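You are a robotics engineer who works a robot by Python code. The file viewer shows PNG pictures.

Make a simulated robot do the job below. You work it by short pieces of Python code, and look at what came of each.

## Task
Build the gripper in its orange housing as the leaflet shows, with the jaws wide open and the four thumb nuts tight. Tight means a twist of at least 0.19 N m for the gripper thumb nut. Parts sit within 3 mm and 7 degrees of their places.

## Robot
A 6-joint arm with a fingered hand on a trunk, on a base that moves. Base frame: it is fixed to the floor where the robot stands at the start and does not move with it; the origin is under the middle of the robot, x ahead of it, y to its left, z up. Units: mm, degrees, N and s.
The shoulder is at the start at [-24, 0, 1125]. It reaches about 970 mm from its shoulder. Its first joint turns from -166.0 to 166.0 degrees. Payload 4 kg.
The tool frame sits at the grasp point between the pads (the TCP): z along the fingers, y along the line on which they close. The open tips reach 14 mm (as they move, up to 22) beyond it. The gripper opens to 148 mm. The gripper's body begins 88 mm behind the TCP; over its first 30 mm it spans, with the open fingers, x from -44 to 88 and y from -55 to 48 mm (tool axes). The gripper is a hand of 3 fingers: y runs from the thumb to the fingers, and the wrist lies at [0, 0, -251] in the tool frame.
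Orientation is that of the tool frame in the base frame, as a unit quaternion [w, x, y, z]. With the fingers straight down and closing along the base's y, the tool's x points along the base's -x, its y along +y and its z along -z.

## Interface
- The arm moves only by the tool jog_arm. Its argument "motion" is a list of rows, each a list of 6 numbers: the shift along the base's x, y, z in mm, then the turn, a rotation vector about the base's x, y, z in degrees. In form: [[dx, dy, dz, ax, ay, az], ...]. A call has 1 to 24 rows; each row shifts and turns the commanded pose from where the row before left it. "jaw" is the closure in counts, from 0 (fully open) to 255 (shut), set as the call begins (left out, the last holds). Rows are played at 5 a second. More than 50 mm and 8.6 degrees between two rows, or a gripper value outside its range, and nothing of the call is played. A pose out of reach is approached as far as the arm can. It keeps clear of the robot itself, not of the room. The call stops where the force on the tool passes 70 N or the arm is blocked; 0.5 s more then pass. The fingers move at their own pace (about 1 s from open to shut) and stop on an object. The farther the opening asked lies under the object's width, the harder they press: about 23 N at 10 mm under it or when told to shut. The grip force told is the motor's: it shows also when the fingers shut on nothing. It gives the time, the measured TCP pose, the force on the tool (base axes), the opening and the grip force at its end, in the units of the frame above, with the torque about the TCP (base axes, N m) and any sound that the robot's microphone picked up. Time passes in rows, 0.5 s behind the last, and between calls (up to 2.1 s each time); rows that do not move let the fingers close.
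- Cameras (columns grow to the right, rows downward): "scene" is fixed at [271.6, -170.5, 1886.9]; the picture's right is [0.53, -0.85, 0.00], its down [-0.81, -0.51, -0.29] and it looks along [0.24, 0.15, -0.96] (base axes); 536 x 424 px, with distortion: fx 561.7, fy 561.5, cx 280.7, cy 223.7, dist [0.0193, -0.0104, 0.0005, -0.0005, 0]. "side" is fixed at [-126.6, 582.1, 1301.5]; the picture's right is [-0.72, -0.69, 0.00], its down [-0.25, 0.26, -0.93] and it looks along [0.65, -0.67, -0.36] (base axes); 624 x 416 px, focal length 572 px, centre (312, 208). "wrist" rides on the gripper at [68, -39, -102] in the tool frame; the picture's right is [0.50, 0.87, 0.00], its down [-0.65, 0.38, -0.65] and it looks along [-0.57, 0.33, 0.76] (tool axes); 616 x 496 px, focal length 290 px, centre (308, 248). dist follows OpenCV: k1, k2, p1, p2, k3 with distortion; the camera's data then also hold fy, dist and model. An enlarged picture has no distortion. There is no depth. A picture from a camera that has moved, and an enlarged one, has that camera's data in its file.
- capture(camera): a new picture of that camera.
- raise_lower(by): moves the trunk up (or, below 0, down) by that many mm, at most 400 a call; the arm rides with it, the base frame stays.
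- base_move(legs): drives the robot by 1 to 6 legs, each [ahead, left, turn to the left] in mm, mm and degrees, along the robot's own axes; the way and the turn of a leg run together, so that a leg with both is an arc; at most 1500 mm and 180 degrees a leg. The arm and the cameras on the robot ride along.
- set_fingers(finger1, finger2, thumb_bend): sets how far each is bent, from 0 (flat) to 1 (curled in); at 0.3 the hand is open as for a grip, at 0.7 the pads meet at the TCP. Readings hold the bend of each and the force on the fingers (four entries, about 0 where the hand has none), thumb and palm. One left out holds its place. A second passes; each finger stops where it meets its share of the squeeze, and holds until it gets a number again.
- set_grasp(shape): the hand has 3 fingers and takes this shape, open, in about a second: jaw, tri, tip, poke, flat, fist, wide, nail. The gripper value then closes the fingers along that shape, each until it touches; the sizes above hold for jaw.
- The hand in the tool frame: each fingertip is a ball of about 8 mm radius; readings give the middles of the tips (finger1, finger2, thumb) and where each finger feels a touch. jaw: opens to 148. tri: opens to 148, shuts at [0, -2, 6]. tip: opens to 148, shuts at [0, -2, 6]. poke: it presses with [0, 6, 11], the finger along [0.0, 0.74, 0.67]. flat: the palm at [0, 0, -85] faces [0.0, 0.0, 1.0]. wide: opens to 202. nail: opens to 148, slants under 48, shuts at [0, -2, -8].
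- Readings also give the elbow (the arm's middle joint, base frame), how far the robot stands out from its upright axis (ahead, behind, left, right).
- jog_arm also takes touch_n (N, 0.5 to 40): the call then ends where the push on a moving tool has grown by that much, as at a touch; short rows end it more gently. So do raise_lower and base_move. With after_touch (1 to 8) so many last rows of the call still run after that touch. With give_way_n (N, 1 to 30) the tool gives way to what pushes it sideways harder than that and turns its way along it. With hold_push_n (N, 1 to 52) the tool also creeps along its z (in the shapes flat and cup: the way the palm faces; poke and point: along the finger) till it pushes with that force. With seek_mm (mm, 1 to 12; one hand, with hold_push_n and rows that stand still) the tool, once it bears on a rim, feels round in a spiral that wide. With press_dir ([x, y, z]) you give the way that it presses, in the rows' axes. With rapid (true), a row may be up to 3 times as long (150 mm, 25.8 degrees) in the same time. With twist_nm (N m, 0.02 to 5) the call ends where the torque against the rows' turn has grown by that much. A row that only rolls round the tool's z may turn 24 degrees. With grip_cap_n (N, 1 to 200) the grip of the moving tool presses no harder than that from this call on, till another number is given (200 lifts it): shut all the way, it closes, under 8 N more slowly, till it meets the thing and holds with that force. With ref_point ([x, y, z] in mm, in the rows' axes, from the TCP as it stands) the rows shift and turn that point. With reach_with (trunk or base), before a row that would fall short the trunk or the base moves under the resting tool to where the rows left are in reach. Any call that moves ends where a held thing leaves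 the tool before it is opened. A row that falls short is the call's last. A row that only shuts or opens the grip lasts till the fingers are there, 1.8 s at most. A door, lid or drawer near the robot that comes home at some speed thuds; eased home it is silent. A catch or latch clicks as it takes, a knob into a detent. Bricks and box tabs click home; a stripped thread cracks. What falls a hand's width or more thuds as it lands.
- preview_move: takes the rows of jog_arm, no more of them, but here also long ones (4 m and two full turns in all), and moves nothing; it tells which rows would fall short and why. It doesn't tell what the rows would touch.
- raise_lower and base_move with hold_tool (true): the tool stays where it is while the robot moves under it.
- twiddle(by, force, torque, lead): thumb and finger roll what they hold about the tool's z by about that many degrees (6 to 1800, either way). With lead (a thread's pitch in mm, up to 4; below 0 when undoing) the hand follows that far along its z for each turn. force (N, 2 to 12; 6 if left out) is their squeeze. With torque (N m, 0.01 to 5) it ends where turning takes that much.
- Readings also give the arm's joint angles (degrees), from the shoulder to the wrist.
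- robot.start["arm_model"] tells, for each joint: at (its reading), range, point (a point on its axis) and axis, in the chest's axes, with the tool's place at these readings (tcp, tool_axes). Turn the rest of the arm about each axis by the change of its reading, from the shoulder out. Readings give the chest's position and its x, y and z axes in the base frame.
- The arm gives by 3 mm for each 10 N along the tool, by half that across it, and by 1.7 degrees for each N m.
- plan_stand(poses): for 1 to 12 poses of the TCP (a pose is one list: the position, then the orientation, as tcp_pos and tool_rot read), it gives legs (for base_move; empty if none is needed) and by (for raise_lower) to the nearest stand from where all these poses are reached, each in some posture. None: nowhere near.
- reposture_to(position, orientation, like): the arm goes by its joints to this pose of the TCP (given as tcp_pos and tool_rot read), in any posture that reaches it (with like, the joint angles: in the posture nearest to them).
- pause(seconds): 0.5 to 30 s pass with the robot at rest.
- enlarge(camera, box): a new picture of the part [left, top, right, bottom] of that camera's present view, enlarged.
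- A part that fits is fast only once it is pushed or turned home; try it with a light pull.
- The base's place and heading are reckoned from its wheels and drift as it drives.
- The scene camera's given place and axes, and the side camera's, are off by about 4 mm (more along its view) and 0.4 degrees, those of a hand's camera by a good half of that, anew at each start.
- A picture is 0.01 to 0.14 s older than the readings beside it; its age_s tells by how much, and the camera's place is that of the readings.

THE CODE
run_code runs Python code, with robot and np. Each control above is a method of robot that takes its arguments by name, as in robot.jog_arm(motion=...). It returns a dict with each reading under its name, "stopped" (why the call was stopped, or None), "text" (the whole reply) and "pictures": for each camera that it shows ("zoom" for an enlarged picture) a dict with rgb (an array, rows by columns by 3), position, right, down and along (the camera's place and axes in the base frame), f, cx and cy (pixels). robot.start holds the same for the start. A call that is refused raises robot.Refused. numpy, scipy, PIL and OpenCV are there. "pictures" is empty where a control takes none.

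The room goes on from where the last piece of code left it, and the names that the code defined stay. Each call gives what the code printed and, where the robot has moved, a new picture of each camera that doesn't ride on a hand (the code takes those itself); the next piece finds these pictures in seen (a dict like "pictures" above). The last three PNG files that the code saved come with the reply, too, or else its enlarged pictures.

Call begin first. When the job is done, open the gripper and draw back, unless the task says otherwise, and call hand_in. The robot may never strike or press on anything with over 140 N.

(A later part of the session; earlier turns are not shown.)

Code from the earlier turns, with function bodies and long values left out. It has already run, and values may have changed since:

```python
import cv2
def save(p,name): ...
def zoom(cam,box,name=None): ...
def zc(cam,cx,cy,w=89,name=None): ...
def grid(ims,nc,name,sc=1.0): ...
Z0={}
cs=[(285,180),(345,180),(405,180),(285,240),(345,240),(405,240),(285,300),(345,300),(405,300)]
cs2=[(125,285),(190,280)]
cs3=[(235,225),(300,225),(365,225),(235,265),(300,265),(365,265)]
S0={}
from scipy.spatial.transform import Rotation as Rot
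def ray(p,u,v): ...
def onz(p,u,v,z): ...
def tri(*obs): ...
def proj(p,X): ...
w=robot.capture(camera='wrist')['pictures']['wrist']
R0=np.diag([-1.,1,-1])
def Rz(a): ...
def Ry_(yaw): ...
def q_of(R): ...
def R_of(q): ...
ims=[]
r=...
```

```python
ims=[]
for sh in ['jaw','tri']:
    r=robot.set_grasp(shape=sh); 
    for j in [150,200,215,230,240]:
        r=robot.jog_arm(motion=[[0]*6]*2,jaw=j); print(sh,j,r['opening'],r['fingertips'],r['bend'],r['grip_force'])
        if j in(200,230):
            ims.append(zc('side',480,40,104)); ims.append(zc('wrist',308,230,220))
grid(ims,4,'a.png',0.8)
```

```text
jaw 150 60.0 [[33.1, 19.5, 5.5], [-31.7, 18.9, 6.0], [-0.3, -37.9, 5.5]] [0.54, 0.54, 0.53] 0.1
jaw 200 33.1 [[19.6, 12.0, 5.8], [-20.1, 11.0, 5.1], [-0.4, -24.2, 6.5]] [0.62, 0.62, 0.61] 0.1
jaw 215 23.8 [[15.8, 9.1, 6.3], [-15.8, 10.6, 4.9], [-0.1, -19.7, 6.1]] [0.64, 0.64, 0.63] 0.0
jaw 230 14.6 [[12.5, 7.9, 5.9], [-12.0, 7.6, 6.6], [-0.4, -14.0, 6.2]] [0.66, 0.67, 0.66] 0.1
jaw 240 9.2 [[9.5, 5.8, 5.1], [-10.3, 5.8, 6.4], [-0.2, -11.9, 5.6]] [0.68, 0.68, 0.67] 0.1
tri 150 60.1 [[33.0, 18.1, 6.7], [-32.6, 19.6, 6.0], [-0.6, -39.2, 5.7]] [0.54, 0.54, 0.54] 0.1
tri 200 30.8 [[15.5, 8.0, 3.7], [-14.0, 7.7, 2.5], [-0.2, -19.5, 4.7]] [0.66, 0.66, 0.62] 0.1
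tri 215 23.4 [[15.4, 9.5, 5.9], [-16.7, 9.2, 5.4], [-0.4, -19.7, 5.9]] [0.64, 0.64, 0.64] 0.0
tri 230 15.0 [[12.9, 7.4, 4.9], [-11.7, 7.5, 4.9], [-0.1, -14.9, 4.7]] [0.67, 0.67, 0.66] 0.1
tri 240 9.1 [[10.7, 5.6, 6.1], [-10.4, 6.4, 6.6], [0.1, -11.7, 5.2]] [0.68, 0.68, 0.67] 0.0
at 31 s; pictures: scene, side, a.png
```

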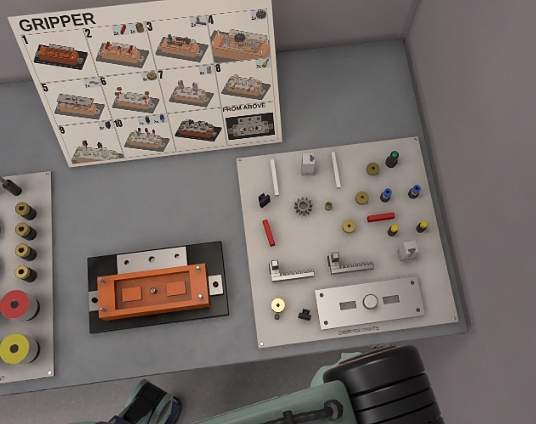

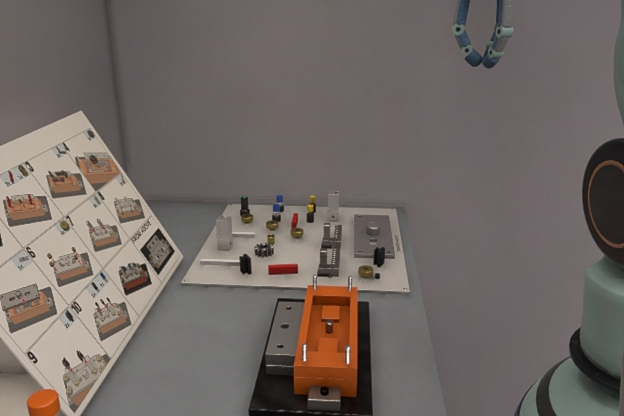

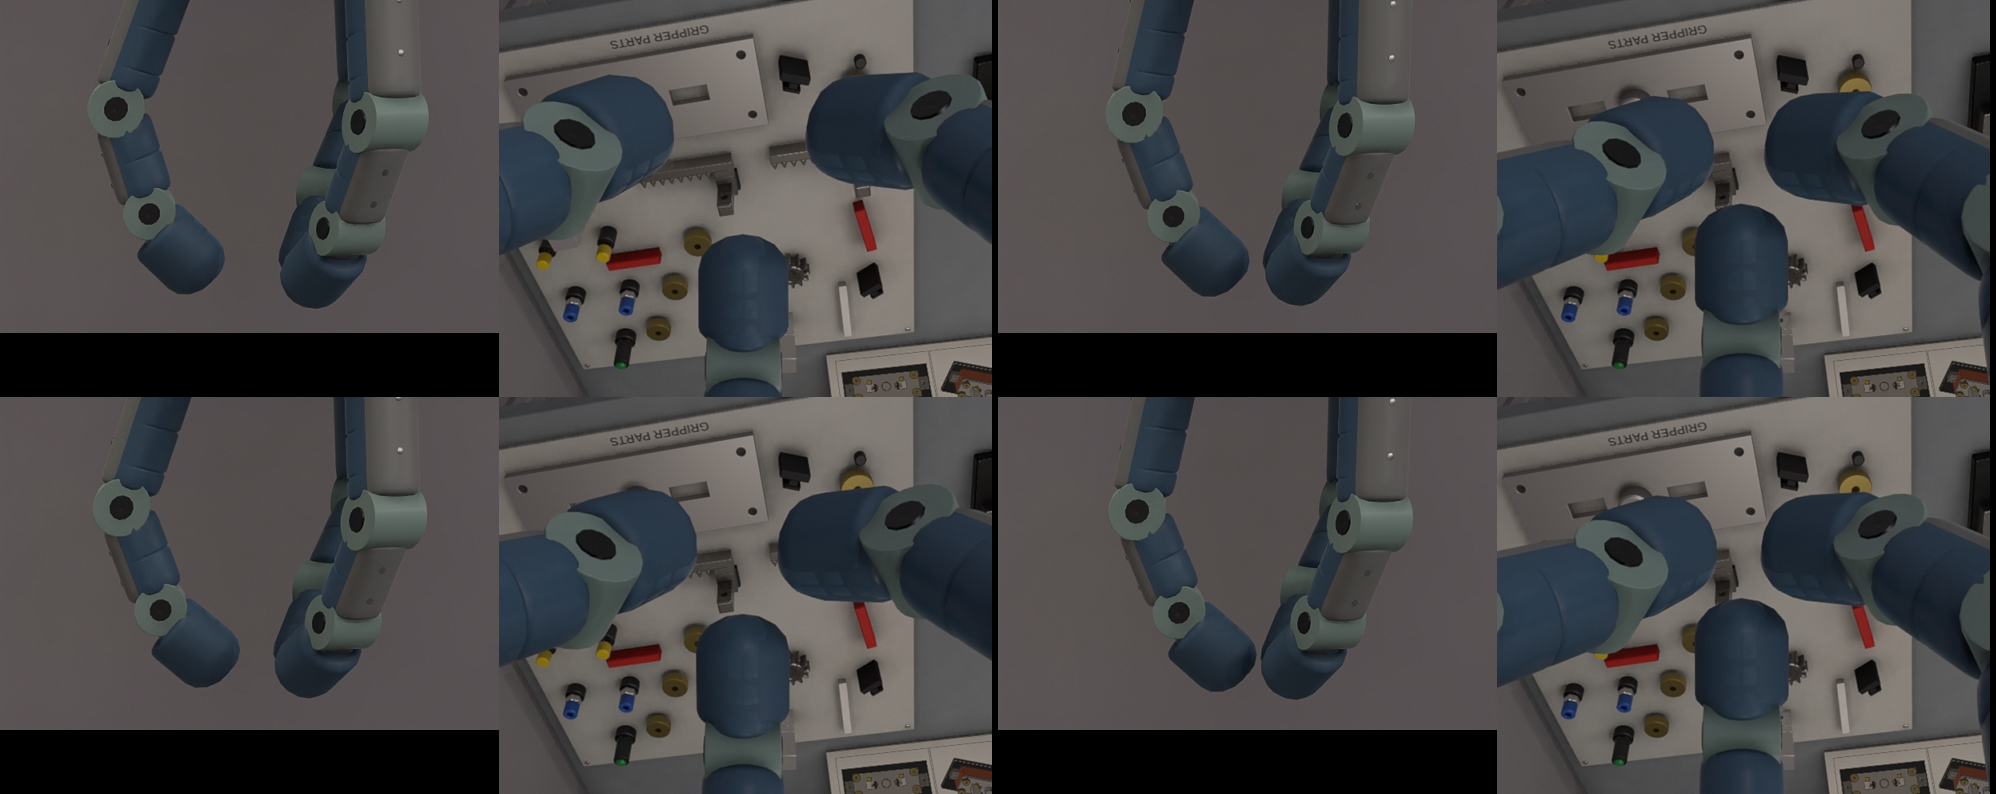

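```python
LAST={}
def upd(r):
    global LAST
    LAST=r; return r
def pos(): return np.array(LAST['tcp_pos'],float)
def rot(): return R_of(LAST['tool_rot'])
def jog(rows,**k):
    return upd(robot.jog_arm(motion=[[float(x) for x in r] for r in rows],**k))
def brief(r=None):
    r=r or LAST
    R=R_of(r['tool_rot']); e=Rot.from_matrix(R@R0.T).as_euler('xyz',degrees=True)
    s=f"pos {np.array(r['tcp_pos'])} rpy {e} F {r['contact_force']} T {r['ft_torque']} open {r['opening']} grip {r['grip_force']}"
    if r.get('stopped'): s+=' STOP:'+str(r['stopped'])
    for k in r:
        if 'sound' in k or 'heard' in k: s+=f' {k}:{r[k]}'
    print(s)
def goto(p=None,R=None,step=35,astep=7,ease=True,**k):
    p=pos() if p is None else np.array(p,float)
    R=rot() if R is None else R
    d=p-pos(); rv=Rot.from_matrix(R@rot().T).as_rotvec(degrees=True)
    n=int(max(1,np.ceil(np.linalg.norm(d)/step),np.ceil(np.linalg.norm(rv)/astep)))
    w=np.ones(n)
    if ease and n>=2: w=np.concatenate([[0.4],np.ones(n-1),[0.45,0.15]])
    w=w/w.sum()
    rows=[list(d*x)+list(rv*x) for x in w]
    r=None
    for i in range(0,len(rows),24):
        r=jog(rows[i:i+24],**k)
        if r['stopped']: break
    return r
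upd(robot.set_grasp(shape='tip'))
goto([330,80,1120],Ry_(0)); brief(); print(LAST['text'])
w=robot.capture(camera='wrist')['pictures']['wrist']; save(w,'w.png')
```

```text
pos [ 331.5   80.3 1121.8] rpy [-0.23  0.    0.  ] F [-0.9, -0.7, 0.0] T [-0.01, 0.0, 0.0] open 147.5 grip 0.1
time: 34.5
tcp_pos: [331.5, 80.3, 1121.8]
tool_rot: [0.0, 0.0, 1.0, -0.002]
contact_force: [-0.9, -0.7, 0.0]
ft_torque: [-0.01, 0.0, 0.0]
opening: 147.5
grip_force: 0.1
shape: tip
bend: [0.3, 0.3, 0.3]
finger forces: [0.0, 0.0, 0.1, 0.0, 0.0, 0.0]
fingertips: [[69.6, 41.1, 6.0], [-70.1, 40.6, 6.6], [-0.3, -81.9, 6.6]]
joint angles: [-14.2, -6.9, 0.0, 117.6, -2.3, 62.0, -74.8]
elbow: [19.4, -0.5, 1498.9]
joints allow a turn about the tool's z of: [240.0, -90.0]
trunk travel left (down, up): [-275.0, 42.0]
robot x, y, heading: [-1.2, -0.4, -0.2]
stands out: [413.0, 278.0, 357.0, 260.0]
chest position: [-53.5, -0.3, 1129.4]
chest axes: [[0.9912, 0.0, -0.1322], [0.0, 1.0, 0.0], [0.1322, 0.0, 0.9912]]
at 35 s; pictures: scene, side, w.png
```

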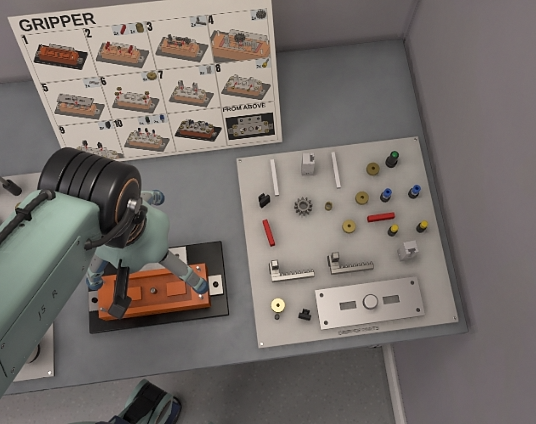

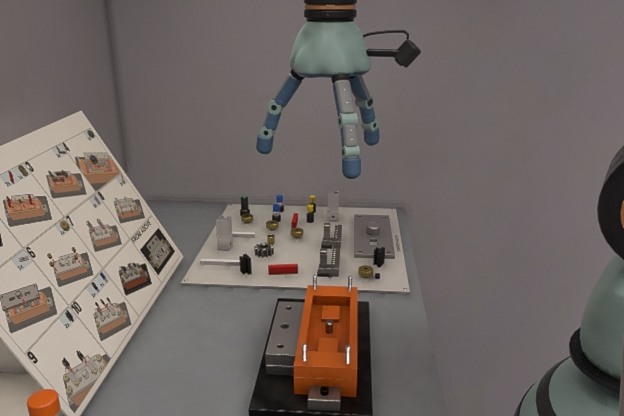

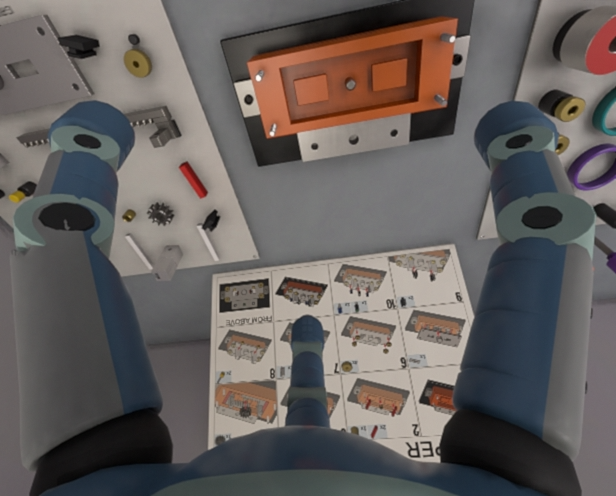

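```python
r=upd(robot.base_move(legs=[[140,-200,0]],touch_n=10)); print(r['text'])
for p in [[297,110,900],[753,-124,870],[740,-200,870],[240,140,900],[600,-200,880],[396,-87,865]]:
    print(p,robot.plan_stand(poses=[p+q_of(Ry_(10))])['text'].replace('\n',' '))
```

```text
time: 40.0
tcp_pos: [471.6, -121.4, 1120.3]
tool_rot: [0.0, 0.002, 1.0, 0.0]
contact_force: [0.9, -1.0, 0.2]
ft_torque: [0.0, 0.0, 0.01]
opening: 147.5
grip_force: 0.1
shape: tip
bend: [0.3, 0.3, 0.3]
finger forces: [0.1, 0.0, 0.0, 0.1, 0.0, 0.0]
fingertips: [[69.6, 41.1, 6.0], [-70.1, 40.6, 6.6], [-0.3, -81.9, 6.6]]
joint angles: [-14.1, -6.9, 0.0, 117.6, -2.1, 62.0, -75.0]
elbow: [158.8, -202.6, 1497.0]
trunk travel left (down, up): [-275.0, 42.0]
robot x, y, heading: [140.7, -201.4, -0.2]
stands out: [413.0, 278.0, 356.0, 260.0]
chest position: [85.5, -199.6, 1130.1]
chest axes: [[0.9913, -0.003, -0.1318], [0.0031, 1.0, 0.0003], [0.1318, -0.0007, 0.9913]]
[297, 110, 900] legs: [] by: 0.0
[753, -124, 870] legs: [[75.0, 0.0, 0.0]] by: 0.0
[740, -200, 870] legs: [[75.0, 0.0, 0.0]] by: 0.0
[240, 140, 900] legs: [] by: 0.0
[600, -200, 880] legs: [] by: 0.0
[396, -87, 865] legs: [] by: 0.0
at 40 s; pictures: scene, side
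```

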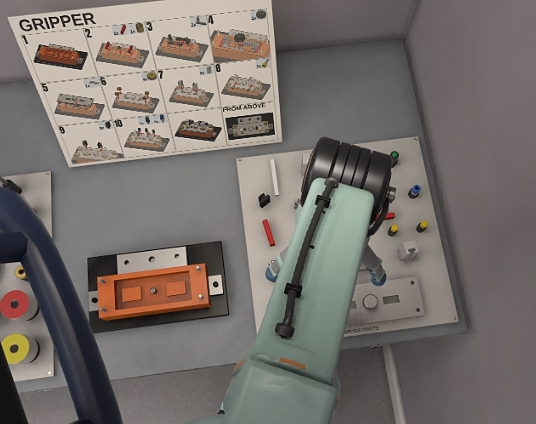

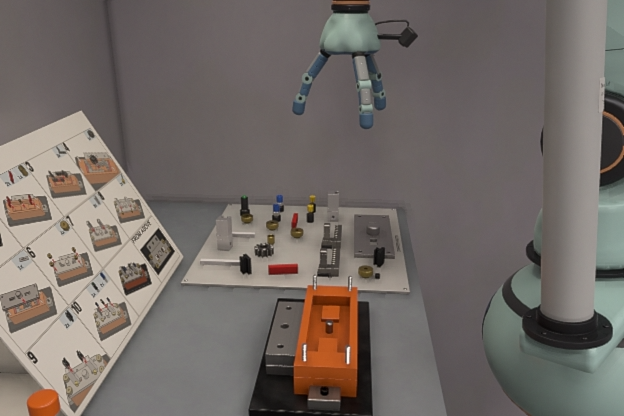

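```python
def prev(p,R,show=True):
    d=np.array(p,float)-pos(); rv=Rot.from_matrix(R@rot().T).as_rotvec(degrees=True)
    r=robot.preview_move(motion=[[float(x) for x in list(d)+list(rv)]])
    if show: print(p,r['text'].replace('\n',' | '))
    return r
for p in [[753,-124,890],[753,-124,980],[740,-200,890],[720,-100,870],[297,110,900],[220,170,920],[220,170,1050],[297,110,1050],[396,-87,865],[480,-200,875]]:
    prev(p,Ry_(10))
for y in [-170,-140,-80,40,70,100,130,170]:
    print(y,end=' ');prev([297,110,920],Ry_(y))
```

```text
[753, -124, 890] every row is in reach | fingertips at the last pose, as now bent (base frame): [[677.0, -95.0, 884.0], [815.0, -70.0, 884.0], [767.0, -204.0, 884.0]]
[753, -124, 980] every row is in reach | fingertips at the last pose, as now bent (base frame): [[677.0, -95.0, 974.0], [815.0, -70.0, 974.0], [767.0, -204.0, 974.0]]
[740, -200, 890] every row is in reach | fingertips at the last pose, as now bent (base frame): [[664.0, -171.0, 884.0], [802.0, -146.0, 884.0], [754.0, -280.0, 884.0]]
[720, -100, 870] every row is in reach | fingertips at the last pose, as now bent (base frame): [[644.0, -71.0, 864.0], [782.0, -46.0, 864.0], [734.0, -180.0, 864.0]]
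[297, 110, 900] every row is in reach | fingertips at the last pose, as now bent (base frame): [[221.0, 139.0, 894.0], [359.0, 164.0, 894.0], [311.0, 30.0, 894.0]]
[220, 170, 920] every row is in reach | fingertips at the last pose, as now bent (base frame): [[144.0, 199.0, 914.0], [282.0, 224.0, 914.0], [234.0, 90.0, 914.0]]
[220, 170, 1050] would fall short: row 1 (row 1: the arm would meet the robot's body; short by 28.0 mm and 1.0 degrees; the last pose is in reach with the trunk moved by -50.0 mm; with reach_with the robot looks for a place from which the rows are in reach) | fingertips at the last pose, as now bent (base frame): [[144.0, 199.0, 1044.0], [282.0, 224.0, 1044.0], [234.0, 90.0, 1044.0]]
[297, 110, 1050] every row is in reach | fingertips at the last pose, as now bent (base frame): [[221.0, 139.0, 1044.0], [359.0, 164.0, 1044.0], [311.0, 30.0, 1044.0]]
[396, -87, 865] every row is in reach | fingertips at the last pose, as now bent (base frame): [[320.0, -58.0, 859.0], [458.0, -33.0, 859.0], [410.0, -167.0, 859.0]]
[480, -200, 875] every row is in reach | fingertips at the last pose, as now bent (base frame): [[404.0, -171.0, 869.0], [542.0, -146.0, 869.0], [494.0, -280.0, 869.0]]
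-170 [297, 110, 920] every row is in reach | fingertips at the last pose, as now bent (base frame): [[373.0, 83.0, 914.0], [235.0, 59.0, 914.0], [282.0, 192.0, 914.0]]
-140 [297, 110, 920] every row is in reach | fingertips at the last pose, as now bent (base frame): [[377.0, 125.0, 914.0], [270.0, 35.0, 914.0], [244.0, 174.0, 914.0]]
-80 [297, 110, 920] every row is in reach | fingertips at the last pose, as now bent (base frame): [[325.0, 187.0, 914.0], [349.0, 49.0, 914.0], [216.0, 97.0, 914.0]]
40 [297, 110, 920] every row is in reach | fingertips at the last pose, as now bent (base frame): [[217.0, 98.0, 914.0], [324.0, 188.0, 914.0], [350.0, 48.0, 914.0]]
70 [297, 110, 920] every row is in reach | fingertips at the last pose, as now bent (base frame): [[234.0, 59.0, 914.0], [282.0, 191.0, 914.0], [374.0, 83.0, 914.0]]
100 [297, 110, 920] every row is in reach | fingertips at the last pose, as now bent (base frame): [[269.0, 35.0, 914.0], [244.0, 173.0, 914.0], [378.0, 126.0, 914.0]]
130 [297, 110, 920] every row is in reach | fingertips at the last pose, as now bent (base frame): [[310.0, 31.0, 914.0], [220.0, 138.0, 914.0], [360.0, 164.0, 914.0]]
170 [297, 110, 920] would fall short: row 1 (row 1: joint 6 at its end (1 is at the shoulder); short by 33.0 mm and 18.0 degrees; another posture of the arm reaches the last pose; with reach_with the robot looks for a place from which the rows are in reach) | fingertips at the last pose, as now bent (base frame): [[359.0, 59.0, 914.0], [221.0, 83.0, 914.0], [311.0, 192.0, 914.0]]
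at 40 s; pictures: scene, side
```

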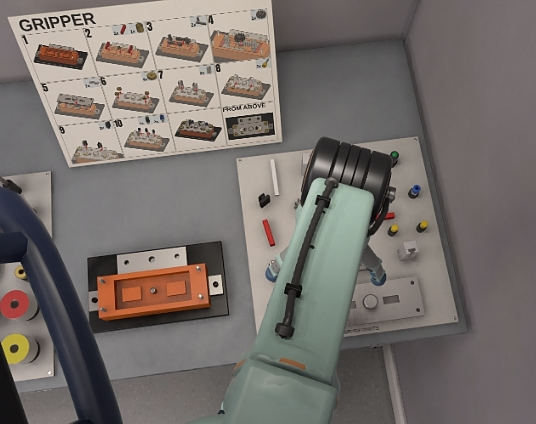

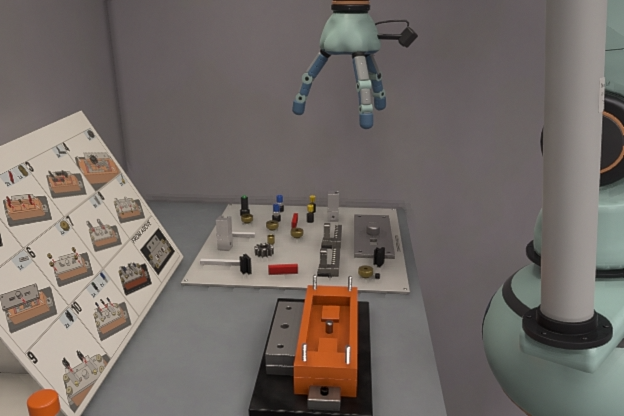

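```python
A=Z0[(125,285)];B=Z0[(190,280)];H1=S0['h1'];H2=S0['h2']
def a_(x,y): return (A,(x+.5)/1.5-.5,(y+.5)/1.5-.5)
def b_(x,y): return (B,(x-804+.5)/1.5-.5,(y+.5)/1.5-.5)
def h1(x,y): return (H1,x,y)
def h2(x,y): return (H2,x-624,y)
obs={'cBR':[b_(1338,166),h1(208,58)],'cFR':[b_(1371,523),h1(506,69)],'cBL':[a_(154,243),h2(750,180)],'cFL':[a_(168,608),h2(1128,198)],
'pBR':[b_(1198,231),h1(239,119)],'pFR':[b_(1221,495),h1(464,128)],'pin':[a_(650,361),h1(338,278)],
'sBL':[a_(178,270),h2(811,50)],'sFL':[a_(187,528),h2(1074,62)],'sBR':[b_(1272,201),(S0[(300,265)],400,269)],'sFR':[b_(1296,457),(S0[(365,265)],223,277)],
'hR':[b_(1087,101),h1(94,197)],'hC':[b_(863,129),h1(71,305)],'hL':[a_(415,113),h2(668,65)],
'iR1':[b_(1160,320),h1(297,182)],'iR2':[b_(1170,440),h1(400,184)],'iR3':[b_(1003,460),h1(397,260)],'iR4':[b_(993,340),h1(290,257)]}
P={k:tri(*v) for k,v in obs.items()}
C=np.mean([P[k][0] for k in ['cBR','cFR','cBL','cFL']],0)
ud=(P['cBR'][0]+P['cFR'][0]-P['cBL'][0]-P['cFL'][0]);print(ud/2); ang=np.degrees(np.arctan2(ud[1],ud[0])); print(C,ang)
for k,(X,e) in P.items(): print(k,Rz(ang).T@(X-C),e)
for n,o in {'pBL':a_(302,273),'pFL':a_(314,540)}.items(): print(n,Rz(ang).T@(onz(*o,C[2])-C))
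```

```text
[ 121.73 -146.79   -1.31]
[296.98 112.03 902.54] -50.33044827672178
cBR [95.49 35.89 -0.69] [0.55, 0.55]
cFR [ 95.21 -35.89  -0.62] [0.34, 0.34]
cBL [-95.25  35.88   0.7 ] [0.79, 0.79]
cFL [-95.44 -35.88   0.61] [0.21, 0.21]
pBR [66.65 26.31 -0.59] [0.6, 0.6]
pFR [ 66.59 -26.37  -0.78] [0.19, 0.19]
pin [ 0.16 -0.01 -0.44] [0.47, 0.47]
sBL [-84.26  24.94  22.64] [0.54, 0.54]
sFL [-84.59 -24.99  22.71] [0.33, 0.33]
sBR [84.46 25.14 21.44] [0.74, 0.74]
sFR [ 84.49 -25.09  21.21] [0.44, 0.44]
hR [ 45.39  58.08 -10.12] [0.7, 0.7]
hC [ 0.13 58.04 -9.84] [0.83, 0.83]
hL [-45.12  58.05  -9.3 ] [0.76, 0.76]
iR1 [ 56.2   11.84 -10.64] [0.32, 0.32]
iR2 [ 56.23 -12.24 -10.21] [0.02, 0.02]
iR3 [ 23.13 -12.26  -9.76] [0.29, 0.29]
iR4 [22.92 11.74 -9.9 ] [0.61, 0.61]
pBL [-66.72  26.97   0.  ]
pFL [-66.92 -26.11   0.  ]
at 40 s; pictures: none, as the robot has not moved
```

```python
HO=np.array([297.0,112.0,902.5]); HR=Rz(-50.33)
def H2B(*x):
    x=np.array(x[0] if len(x)==1 else x,float); return x@HR.T+HO
def B2H(X): return (np.array(X,float)-HO)@HR
def RH(psi):  # psi=0: tool y (thumb->fingers) along -u ; wrist camera looks along v turned 30 deg left
    return HR@Rz(90+psi)@R0
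def wcap(boxes=None):
    ps=[robot.capture(camera='wrist')['pictures']['wrist']] if boxes is None else [zoom('wrist',b) for b in boxes]
    for p in ps: p['tcp']=pos(); p['R']=rot()
    return ps
CAL=[]
def settle(t=0.6): return upd(robot.pause(seconds=t))
goto(H2B(0,0,130),RH(-30)); settle(); brief(); print(LAST['joint angles'],LAST['elbow'])
goto(H2B(0,0,70),RH(-30)); settle(); brief()
ps=wcap()+wcap([[100,0,516,335]]); CAL.append(ps)
grid(ps,2,'a.png')
print({k:v for k,v in ps[1].items() if k!='rgb'})
```

```text
pos [ 297.4  111.4 1031.4] rpy [ 0.09 -0.24  9.64] F [-0.4, -0.2, 0.0] T [-0.02, 0.01, 0.04] open 147.5 grip 0.0
[-63.3, 3.3, 0.0, 126.5, -9.5, 47.1, -30.2] [190.6, -148.9, 1490.7]
pos [295.9 112.8 972.1] rpy [-0.19  0.48  9.64] F [-0.3, 0.1, 0.0] T [0.0, 0.0, 0.02] open 147.5 grip 0.1
{'position': array([ 236.8,   63.9, 1075. ]), 'right': array([-0.64,  0.77, -0.  ]), 'down': array([0.59, 0.48, 0.65]), 'along': array([ 0.5 ,  0.41, -0.76]), 'f': 428.6, 'cx': 308.0, 'cy': 367.2, 'age_s': 0.034, 'tcp': array([295.9, 112.8, 972.1]), 'R': array([[-0.99, -0.17, -0.01],
       [-0.17,  0.99, -0.  ],
       [ 0.01, -0.  , -1.  ]])}
at 45 s; pictures: scene, side, a.png
```

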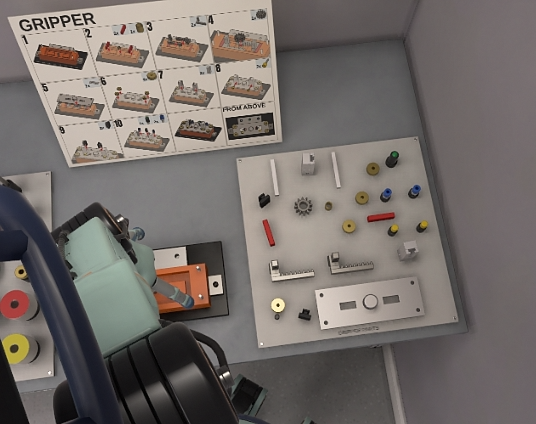

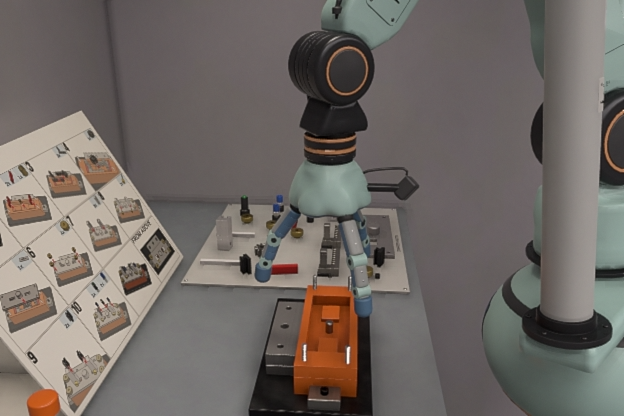

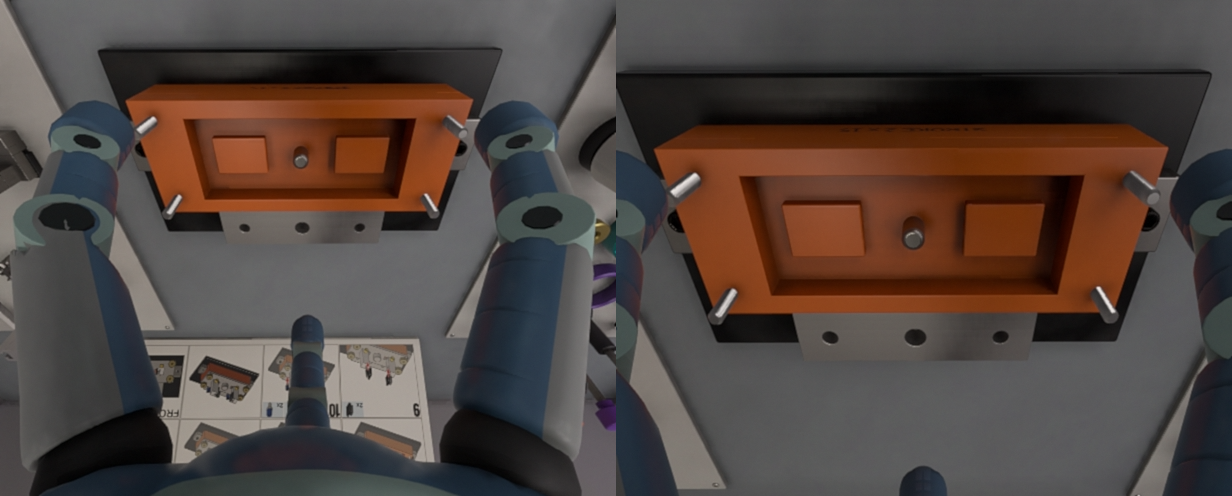

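```python
TB=[[100,30,308,198],[308,30,516,198],[100,130,308,298],[308,130,516,298]]
CAL=[wcap(TB)]
for (u,v,z,psi) in [(0,0,50,-30),(20,0,70,30),(20,0,70,90),(0,0,70,-90),(10,0,70,-150),(10,0,70,-200),(30,-20,90,-30)]:
    goto(H2B(u,v,z),RH(psi)); settle(); 
    e=Rot.from_matrix(rot()@RH(psi).T).as_rotvec(degrees=True)
    print(B2H(pos()),e,LAST['stopped'],LAST['joint angles'][-1])
    CAL.append(wcap(TB))
    if LAST['stopped']: break
for d in [[0.3,0,0],[0.3,0,0],[-0.3,0,0],[-0.3,0,0],[0,0,0],[0,0.5,0],[0,-0.5,0],[0,0,-0.5],[0,0,0.5]]:
    jog([d+[0,0,0]]); print(d,LAST['tcp_pos'],LAST['tool_rot'])
```

```text
[ 0.06  0.86 50.2 ] [ 0.01 -0.11 -0.15] None -27.9
[18.83 -0.16 71.7 ] [0.28 0.2  0.22] None -93.0
[21.66 -0.04 68.8 ] [ 0.11 -0.3  -0.08] None -151.9
[ 1.3   0.48 69.3 ] [-0.1   0.05  0.02] None 31.1
[10.4  -1.09 69.8 ] [ 0.13 -0.19  0.29] None 89.8
[ 9.09 -0.   70.1 ] [-0.17  0.32 -0.33] None 139.5
[ 31.25 -19.81  89.8 ] [ 0.    0.   -0.27] None -32.9
[0.3, 0, 0] [301.7, 75.3, 992.3] [0.0, -0.082, 0.997, 0.0]
[0.3, 0, 0] [301.7, 75.3, 992.3] [0.0, -0.082, 0.997, 0.0]
[-0.3, 0, 0] [301.7, 75.3, 992.3] [0.0, -0.082, 0.997, 0.0]
[-0.3, 0, 0] [301.7, 75.3, 992.3] [0.0, -0.082, 0.997, 0.0]
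[0, 0, 0] [301.7, 75.3, 992.3] [0.0, -0.082, 0.997, 0.0]
[0, 0.5, 0] [301.7, 75.3, 992.3] [0.0, -0.082, 0.997, 0.0]
[0, -0.5, 0] [301.7, 75.3, 992.3] [0.0, -0.082, 0.997, 0.0]
[0, 0, -0.5] [301.7, 75.3, 992.3] [0.0, -0.082, 0.997, 0.0]
[0, 0, 0.5] [301.7, 75.3, 992.3] [0.0, -0.082, 0.997, 0.0]
at 75 s; pictures: scene, side, 166_zoom.png, 167_zoom.png, 168_zoom.png
```

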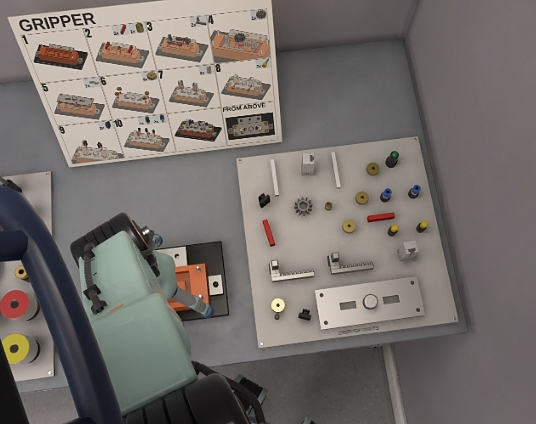

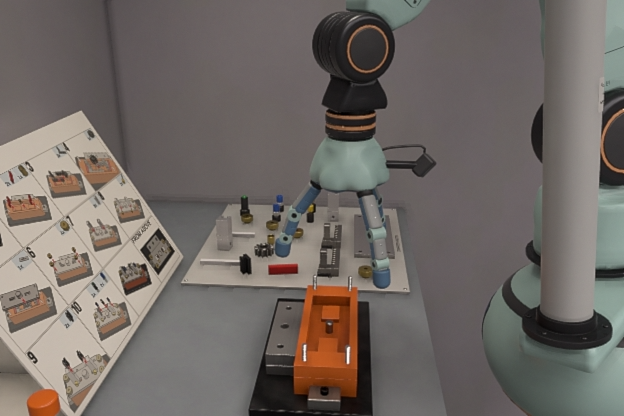

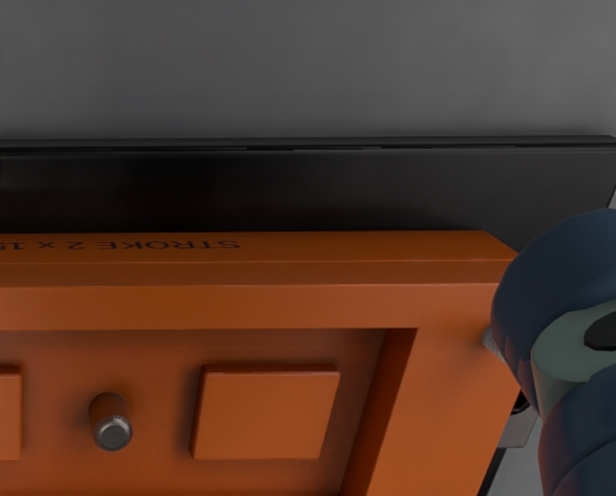

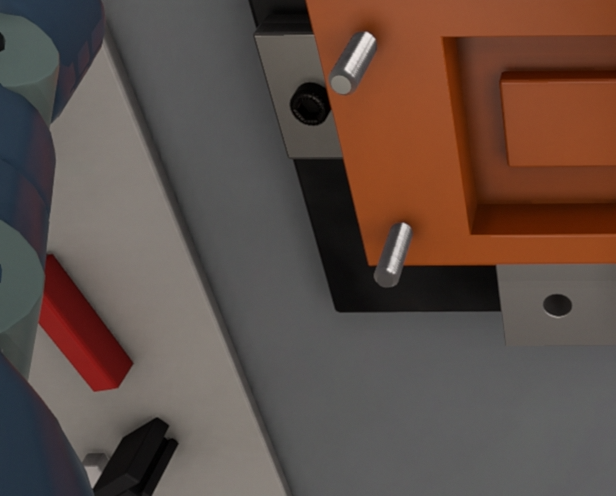

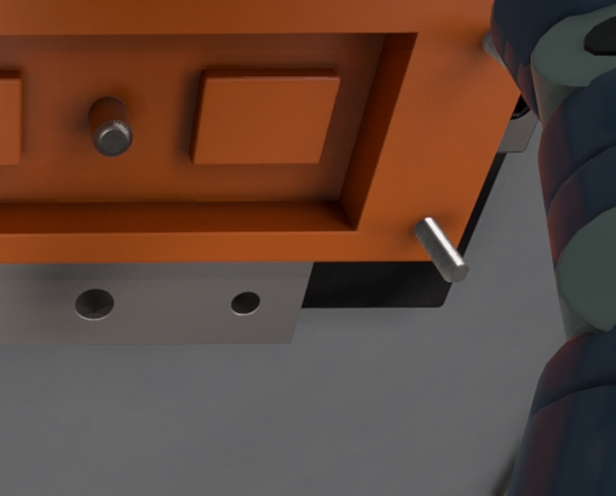

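```python
from scipy.optimize import least_squares
from scipy.ndimage import map_coordinates, gaussian_filter
def nopic(): save(np.zeros((4,4,3),np.uint8),'none.png')
def camRt(p):
    R=np.array([p['right'],p['down'],p['along']],float).T
    U,_,Vt=np.linalg.svd(R); return U@Vt,np.array(p['position'],float)
def prj(p,cam,X):  # index pixel coords
    R,t=cam; d=(np.atleast_2d(X)-t)@R
    return np.stack([p['cx']-.5+p['f']*d[:,0]/d[:,2],p['cy']-.5+p['f']*d[:,1]/d[:,2]],1)
def cray(p,cam,x,y):
    R,t=cam; d=R@np.array([(x+.5-p['cx'])/p['f'],(y+.5-p['cy'])/p['f'],1.]); return t,d/np.linalg.norm(d)
def cz(p,cam,x,y,z,ax=2):
    o,d=cray(p,cam,x,y); return o+d*(z-o[ax])/d[ax]
def ctri(*obs):
    A=np.zeros((3,3));b=np.zeros(3);rs=[]
    for p,cam,x,y in obs:
        o,d=cray(p,cam,x,y);M=np.eye(3)-np.outer(d,d);A+=M;b+=M@o;rs.append((o,M))
    X=np.linalg.solve(A,b); return X,[round(float(np.linalg.norm(M@(X-o))),2) for o,M in rs]
def seg(a,b,ds=2.0,m=1.0):
    a=np.array(a,float);b=np.array(b,float);L=np.linalg.norm(b-a);t=(b-a)/L
    s=np.linspace(m,L-m,max(2,int(L/ds))); return np.hstack([a+s[:,None]*t,np.tile(t,(len(s),1))])
def rect(u0,u1,v0,v1,z,ds=2.0,m=1.0):
    c=[(u0,v0,z),(u1,v0,z),(u1,v1,z),(u0,v1,z)]
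    return np.vstack([seg(c[i],c[(i+1)%4],ds,m) for i in range(4)])
def circ(u,v,z,r,n=20):
    a=np.linspace(0,2*np.pi,n,endpoint=False)
    return np.stack([u+r*np.cos(a),v+r*np.sin(a),z+0*a,-np.sin(a),np.cos(a),0*a],1)
def prep(p):
    if 'g' not in p: p['g']=gaussian_filter(np.sqrt(p['rgb'].astype(np.float32)+4)*12,(0.8,0.8,0))
    return p['g']
def search(p,cam,E,rng,thr=1.2):
    g=prep(p);h,w=g.shape[:2]
    x=prj(p,cam,E[:,:3]); t=prj(p,cam,E[:,:3]+0.1*E[:,3:6])-x; t/=np.linalg.norm(t,axis=1)[:,None]+1e-9
    n=np.stack([-t[:,1],t[:,0]],1)
    ok=(x[:,0]>3)&(x[:,0]<w-4)&(x[:,1]>3)&(x[:,1]<h-4)&(((E[:,:3]-cam[1])@cam[0])[:,2]>10)
    idx=np.where(ok)[0]
    if len(idx)==0: return idx,np.zeros((0,2)),np.zeros((0,2))
    x=x[idx];t=t[idx];n=n[idx]
    s=np.arange(-rng-1,rng+1.01,0.5);k=np.array([-2,0,2])
    pts=x[:,None,None,:]+s[None,:,None,None]*n[:,None,None,:]+k[None,None,:,None]*t[:,None,None,:]
    prof=np.stack([map_coordinates(g[:,:,c],[pts[...,1],pts[...,0]],order=1,mode='nearest').mean(2) for c in range(3)],-1)
    gr=np.linalg.norm(prof[:,2:]-prof[:,:-2],axis=2); ss=s[1:-1]
    pk=np.zeros_like(gr); pk[:,1:-1]=gr[:,1:-1]*((gr[:,1:-1]>=gr[:,:-2])&(gr[:,1:-1]>=gr[:,2:]))
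    sc=np.minimum(pk,8+0.2*pk)*np.exp(-0.5*(ss/(0.7*rng))**2)[None]
    j=np.clip(sc.argmax(1),1,len(ss)-2); ar=np.arange(len(j))
    a,b,c=gr[ar,j-1],gr[ar,j],gr[ar,j+1]
    off=ss[j]+0.5*np.clip(0.5*(a-c)/(a-2*b+c-1e-9),-1,1)
    good=pk[ar,j]>thr
    return idx[good],(x+off[:,None]*n)[good],n[good]
def pert(cam,d,c=None):  # rotate camera about point c, shift
    R,t=cam; dR=Rot.from_rotvec(np.radians(d[3:6])).as_matrix(); c=t if c is None else c
    return dR@R, dR@(t-c)+c+d[:3]
def fitcam(ps,cam0,E,rngs=(14,8,4,2.5),prior=(2.,0.5),c=None,verbose=False):
    d=np.zeros(6)
    for rng in rngs:
        cam=pert(cam0,d,c); M=[(p,)+search(p,cam,E,rng) for p in ps]
        def f(x):
            cm=pert(cam0,x,c)
            return np.concatenate([((prj(p,cm,E[i,:3])-q)*n).sum(1) for p,i,q,n in M if len(i)])
        def ff(x):
            r=f(x); s=max(0.5,rng/5); r=np.sign(r)*s*np.sqrt(np.log1p((r/s)**2))
            return np.concatenate([r,x[:3]/prior[0],x[3:]/prior[1]])
        d=least_squares(ff,d).x
    r=f(d)
    return pert(cam0,d,c),dict(d=d,n=len(r),inl=int((abs(r)<1).sum()),med=float(np.median(abs(r))))
def draw(p,cam,E,col=(0,255,0),img=None,sc=1):
    im=(p['rgb'].copy() if sc==1 else cv2.resize(p['rgb'],None,fx=sc,fy=sc,interpolation=cv2.INTER_CUBIC)) if img is None else img
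    for x,y in (prj(p,cam,np.atleast_2d(E)[:,:3])+.5)*sc-.5:
        if abs(x)<5000 and abs(y)<5000: cv2.circle(im,(int(round(x*8)),int(round(y*8))),5,col,-1,cv2.LINE_AA,3)
    return im
def camH(p):
    R,t=camRt(p); return HR.T@R,B2H(t)
MP=dict(a=95,b=35.8,pa=66.4,pb=26.3,hz=-10,hv=58,hu=45,rs=4.3,rb=5.7,i0=23,i1=56,iv=12,iz=-10,mu=60,mv=74)
def hmodel(m):
    return np.vstack([rect(-m['a'],m['a'],-m['b'],m['b'],0),rect(-m['pa'],m['pa'],-m['pb'],m['pb'],0),
      circ(m['hu'],m['hv'],m['hz'],m['rs']),circ(-m['hu'],m['hv'],m['hz'],m['rs']),circ(0,m['hv'],m['hz'],m['rb']),
      rect(m['i0'],m['i1'],-m['iv'],m['iv'],m['iz']),rect(-m['i1'],-m['i0'],-m['iv'],m['iv'],m['iz'])])
EH=hmodel(MP)
CC=[]
for ps in CAL:
    cam,info=fitcam(ps,camH(ps[0]),EH,rngs=(22,14,8,4,2.5)); CC.append(cam); print(info)
grid([draw(p,CC[1],EH) for p in CAL[1]],2,'a.png')
```

```text
{'d': array([-2.98,  0.7 ,  0.61, -0.21,  0.17, -0.02]), 'n': 800, 'inl': 697, 'med': 0.30701311381391183}
{'d': array([-2.85,  0.93, -0.8 , -0.5 ,  0.24, -0.13]), 'n': 771, 'inl': 644, 'med': 0.32609365214953756}
{'d': array([-1.41, -1.49, -1.57, -0.05,  0.27, -0.07]), 'n': 718, 'inl': 551, 'med': 0.2726176935560959}
{'d': array([-1.89, -2.61, -1.84,  0.08,  0.1 , -0.16]), 'n': 708, 'inl': 557, 'med': 0.24848749846044277}
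{'d': array([-2.27, -0.1 , -0.97,  0.1 , -0.17, -0.12]), 'n': 658, 'inl': 491, 'med': 0.40555441734489683}
{'d': array([-2.37, -2.46, -1.46,  0.45, -0.53,  0.04]), 'n': 641, 'inl': 459, 'med': 0.31820437683449243}
{'d': array([-1.09, -1.5 , -1.3 ,  0.34, -0.15, -0.15]), 'n': 820, 'inl': 664, 'med': 0.4254635597140228}
{'d': array([-2.06,  0.85, -0.55, -0.46,  0.21, -0.08]), 'n': 862, 'inl': 710, 'med': 0.2873593458727275}
at 75 s; pictures: a.png
```

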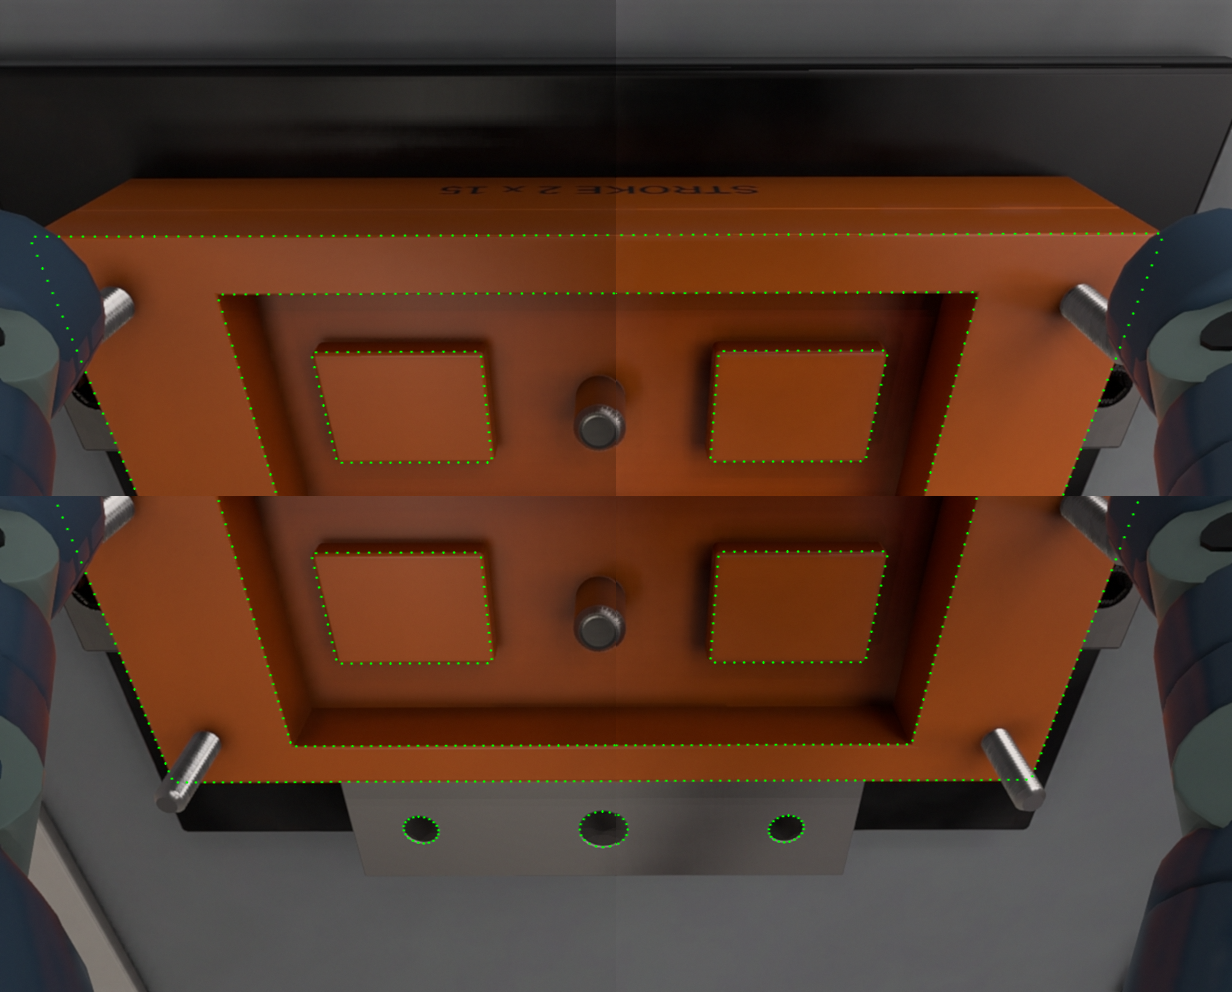

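```python
keys=[k for k in MP if k not in('a','mu','mv')]
for it in range(3):
    EH=hmodel(MP)
    # fixed sampling for smoothness
    def hm2(m):
        def rc(u0,u1,v0,v1,z,n1,n2):
            c=np.array([(u0,v0,z),(u1,v0,z),(u1,v1,z),(u0,v1,z)],float);o=[]
            for i in range(4):
                a,b=c[i],c[(i+1)%4];s=np.linspace(0.04,0.96,[n1,n2][i%2]);t=(b-a)/np.linalg.norm(b-a)
                o.append(np.hstack([a+s[:,None]*(b-a),np.tile(t,(len(s),1))]))
            return np.vstack(o)
        return np.vstack([rc(-m['a'],m['a'],-m['b'],m['b'],0,60,25),rc(-m['pa'],m['pa'],-m['pb'],m['pb'],0,45,20),
      circ(m['hu'],m['hv'],m['hz'],m['rs']),circ(-m['hu'],m['hv'],m['hz'],m['rs']),circ(0,m['hv'],m['hz'],m['rb']),
      rc(m['i0'],m['i1'],-m['iv'],m['iv'],m['iz'],10,8),rc(-m['i1'],-m['i0'],-m['iv'],m['iv'],m['iz'],10,8)])
    E=hm2(MP)
    Ms=[[(p,)+search(p,c,E,3) for p in ps] for ps,c in zip(CAL,CC)]
    def f(x):
        m=dict(MP); m.update({k:MP[k]+x[i] for i,k in enumerate(keys)}); E=hm2(m); o=[]
        for j,(M,c) in enumerate(zip(Ms,CC)):
            cm=pert(c,x[len(keys)+6*j:len(keys)+6*j+6])
            o+=[((prj(p,cm,E[i,:3])-q)*n).sum(1) for p,i,q,n in M if len(i)]
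        return np.concatenate(o)
    s=least_squares(f,np.zeros(len(keys)+6*len(CC)),loss='cauchy',f_scale=0.4)
    for i,k in enumerate(keys): MP[k]=round(MP[k]+s.x[i],3)
    CC=[pert(c,s.x[len(keys)+6*j:len(keys)+6*j+6]) for j,c in enumerate(CC)]
print(MP,np.median(abs(s.fun)))
EH=hmodel(MP)
cam=CC[-1];c0=cam
for d in [[0,0,0],[0.3,0,0],[0.3,0,0],[0.3,0,0],[-0.3,0,0],[-0.6,0,0],[0,0.5,0],[0,-0.5,0],[0,0,-0.5],[0,0,0.5],[10,0,0],[-10,0,0],[0,10,0],[0,-10,0],[0,0,-20],[0,0,20]]:
    jog([list(HR@np.array(d))+[0,0,0]]); ps=wcap(TB)
    cam,info=fitcam(ps,(cam[0],cam[1]+d),EH,rngs=(8,4,2.5))
    print(d,cam[1]-c0[1],Rot.from_matrix(cam[0]@c0[0].T).as_rotvec(degrees=True),B2H(pos()))
nopic()
```

```text
{'a': 95, 'b': np.float64(35.953), 'pa': np.float64(66.322), 'pb': np.float64(26.39), 'hz': np.float64(-9.916), 'hv': np.float64(57.955), 'hu': np.float64(44.98), 'rs': np.float64(4.214), 'rb': np.float64(5.726), 'i0': np.float64(22.712), 'i1': np.float64(55.962), 'iv': np.float64(11.771), 'iz': np.float64(-10.396), 'mu': 60, 'mv': 74} 0.23552085157332103
[0, 0, 0] [ 0.09 -0.05 -0.05] [ 0.01  0.02 -0.01] [ 31.25 -19.81  89.8 ]
[0.3, 0, 0] [ 0.12 -0.03 -0.04] [ 0.    0.03 -0.01] [ 31.25 -19.81  89.8 ]
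[0.3, 0, 0] [ 0.98 -0.15 -0.03] [-0.01  0.01 -0.  ] [ 31.55 -20.71  89.8 ]
[0.3, 0, 0] [ 1.08 -0.11 -0.01] [-0.02  0.02  0.  ] [ 31.47 -20.64  89.8 ]
[-0.3, 0, 0] [ 1.12 -0.11 -0.01] [-0.02  0.02  0.  ] [ 31.47 -20.64  89.8 ]
[-0.6, 0, 0] [ 0.13 -0.08 -0.07] [ 0.01  0.02 -0.02] [ 30.8  -20.35  89.7 ]
[0, 0.5, 0] [ 0.14 -0.06 -0.06] [ 0.01  0.03 -0.01] [ 30.8  -20.35  89.7 ]
[0, -0.5, 0] [ 0.13 -0.08 -0.08] [ 0.01  0.03 -0.01] [ 30.74 -20.43  89.7 ]
[0, 0, -0.5] [ 0.17 -0.06 -0.06] [ 0.    0.04 -0.  ] [ 30.74 -20.43  89.7 ]
[0, 0, 0.5] [ 0.16 -0.07 -0.07] [ 0.01  0.04 -0.01] [ 30.8  -20.35  89.7 ]
[10, 0, 0] [11.33 -0.07 -0.01] [-0.03  0.21  0.35] [ 40.96 -20.33  88.9 ]
[-10, 0, 0] [0.47 0.14 0.05] [-0.05  0.02  0.49] [ 30.06 -20.77  89.1 ]
[0, 10, 0] [1.08 9.91 0.2 ] [-0.03  0.12  0.44] [ 31.69 -10.04  90.2 ]
[0, -10, 0] [ 0.74 -0.32  0.18] [0.04 0.03 0.48] [ 30.69 -19.86  90.5 ]
[0, 0, -20] [  0.59  -0.08 -19.77] [0.02 0.08 0.43] [ 29.28 -20.78  69.3 ]
[0, 0, 20] [ 0.48 -1.06  0.09] [-0.03  0.07  0.44] [ 30.23 -21.04  89.8 ]
at 82 s; pictures: scene, side
```

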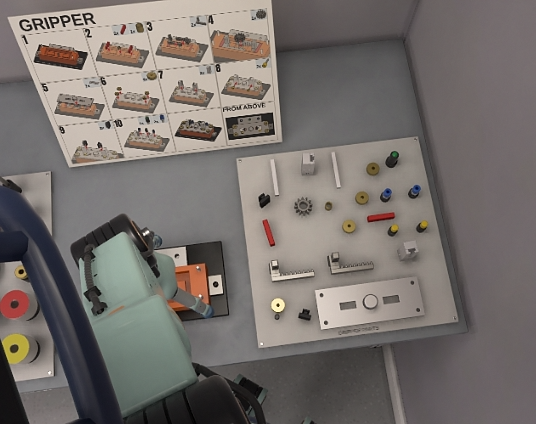

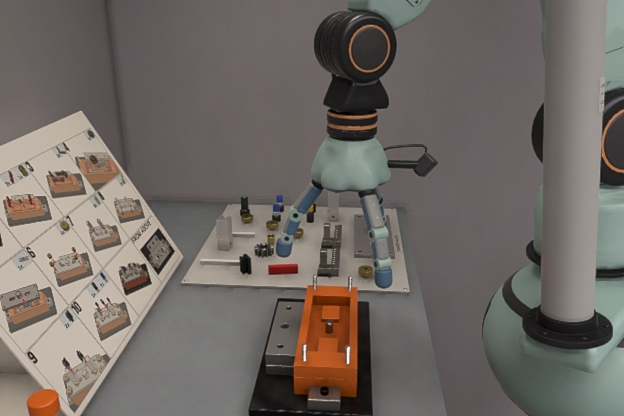

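```python
def nominalCT(ps):
    Rs=[];ts=[]
    for p in ps:
        R,t=camRt(p); Rs.append(p['R'].T@R); ts.append(p['R'].T@(t-p['tcp']))
    return Rot.from_matrix(Rs).mean().as_matrix(),np.mean(ts,0),np.std(ts,0)
RC0,TC0,sd=nominalCT([ps[0] for ps in CAL]); print(TC0,sd,RC0.T)
HE=[(ps[0]['tcp'],ps[0]['R'],c) for ps,c in zip(CAL,CC)]
def solveHE():
    def un(x):
        return Rot.from_rotvec(np.radians(x[3:6])).as_matrix()@RC0,TC0+x[:3],Rot.from_rotvec(np.radians(x[9:12])).as_matrix()@Rz(-50.33),np.array([297,112,902.5])+x[6:9]
    def f(x):
        RC,TC,HR_,HO_=un(x);o=[]
        for tcp,R,(Rc,tc) in HE:
            Rt=HR_@Rc@RC.T; pt=HR_@tc+HO_-Rt@TC
            o+=list((pt-tcp)/0.6)+list(Rot.from_matrix(Rt@R.T).as_rotvec(degrees=True)/0.15)
        return np.array(o+list(x[:3]/2)+list(x[3:6]/0.25)+list(x[9:11]/0.15))
    s=least_squares(f,np.zeros(12)); print(s.x); return un(s.x),s.fun[:-8].reshape(-1,6)*np.array([.6]*3+[.15]*3)
(RC,TC,HR,HO),res=solveHE(); print(res)
# fixed cameras in the housing frame
SC,info=fitcam([A,B],camH(A),EH,rngs=(25,14,8,4,2.5),prior=(4,.4),c=None); print(info)
SD,info=fitcam([H1,H2],camH(H1),EH,rngs=(30,20,14,8,4,2.5),prior=(4,.4),c=None); print(info)
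grid([draw(A,SC,EH),draw(B,SC,EH),draw(H1,SD,EH),draw(H2,SD,EH)],2,'a.png')
```

```text
[  68.59  -39.4  -102.71] [1.03 0.75 0.78] [[ 0.5   0.87 -0.  ]
 [-0.65  0.38 -0.65]
 [-0.57  0.33  0.76]]
[-0.16  0.33 -0.23 -0.12  0.08 -0.1   1.52 -1.9   1.18 -0.01 -0.03  0.17]
[[ 1.18  0.64  0.75  0.04 -0.07  0.01]
 [ 0.18 -0.09  0.95  0.02  0.08  0.15]
 [ 0.32 -0.94 -0.44  0.03 -0.07 -0.01]
 [-0.68  0.07  0.24 -0.04  0.13  0.05]
 [-0.46 -0.04 -0.42  0.03  0.04 -0.01]
 [-0.58  0.82 -0.41 -0.11 -0.09 -0.01]
 [ 0.32 -0.71 -0.45  0.13 -0.05 -0.12]
 [-0.28  0.26 -0.22 -0.1   0.07 -0.03]]
{'d': array([ 0.5 ,  1.61, -5.76,  0.01, -0.07,  0.22]), 'n': 732, 'inl': 662, 'med': 0.2602463381504835}
{'d': array([-0.45, -1.43,  1.97, -0.08, -0.1 ,  0.22]), 'n': 646, 'inl': 604, 'med': 0.2671414768353543}
at 82 s; pictures: a.png
```

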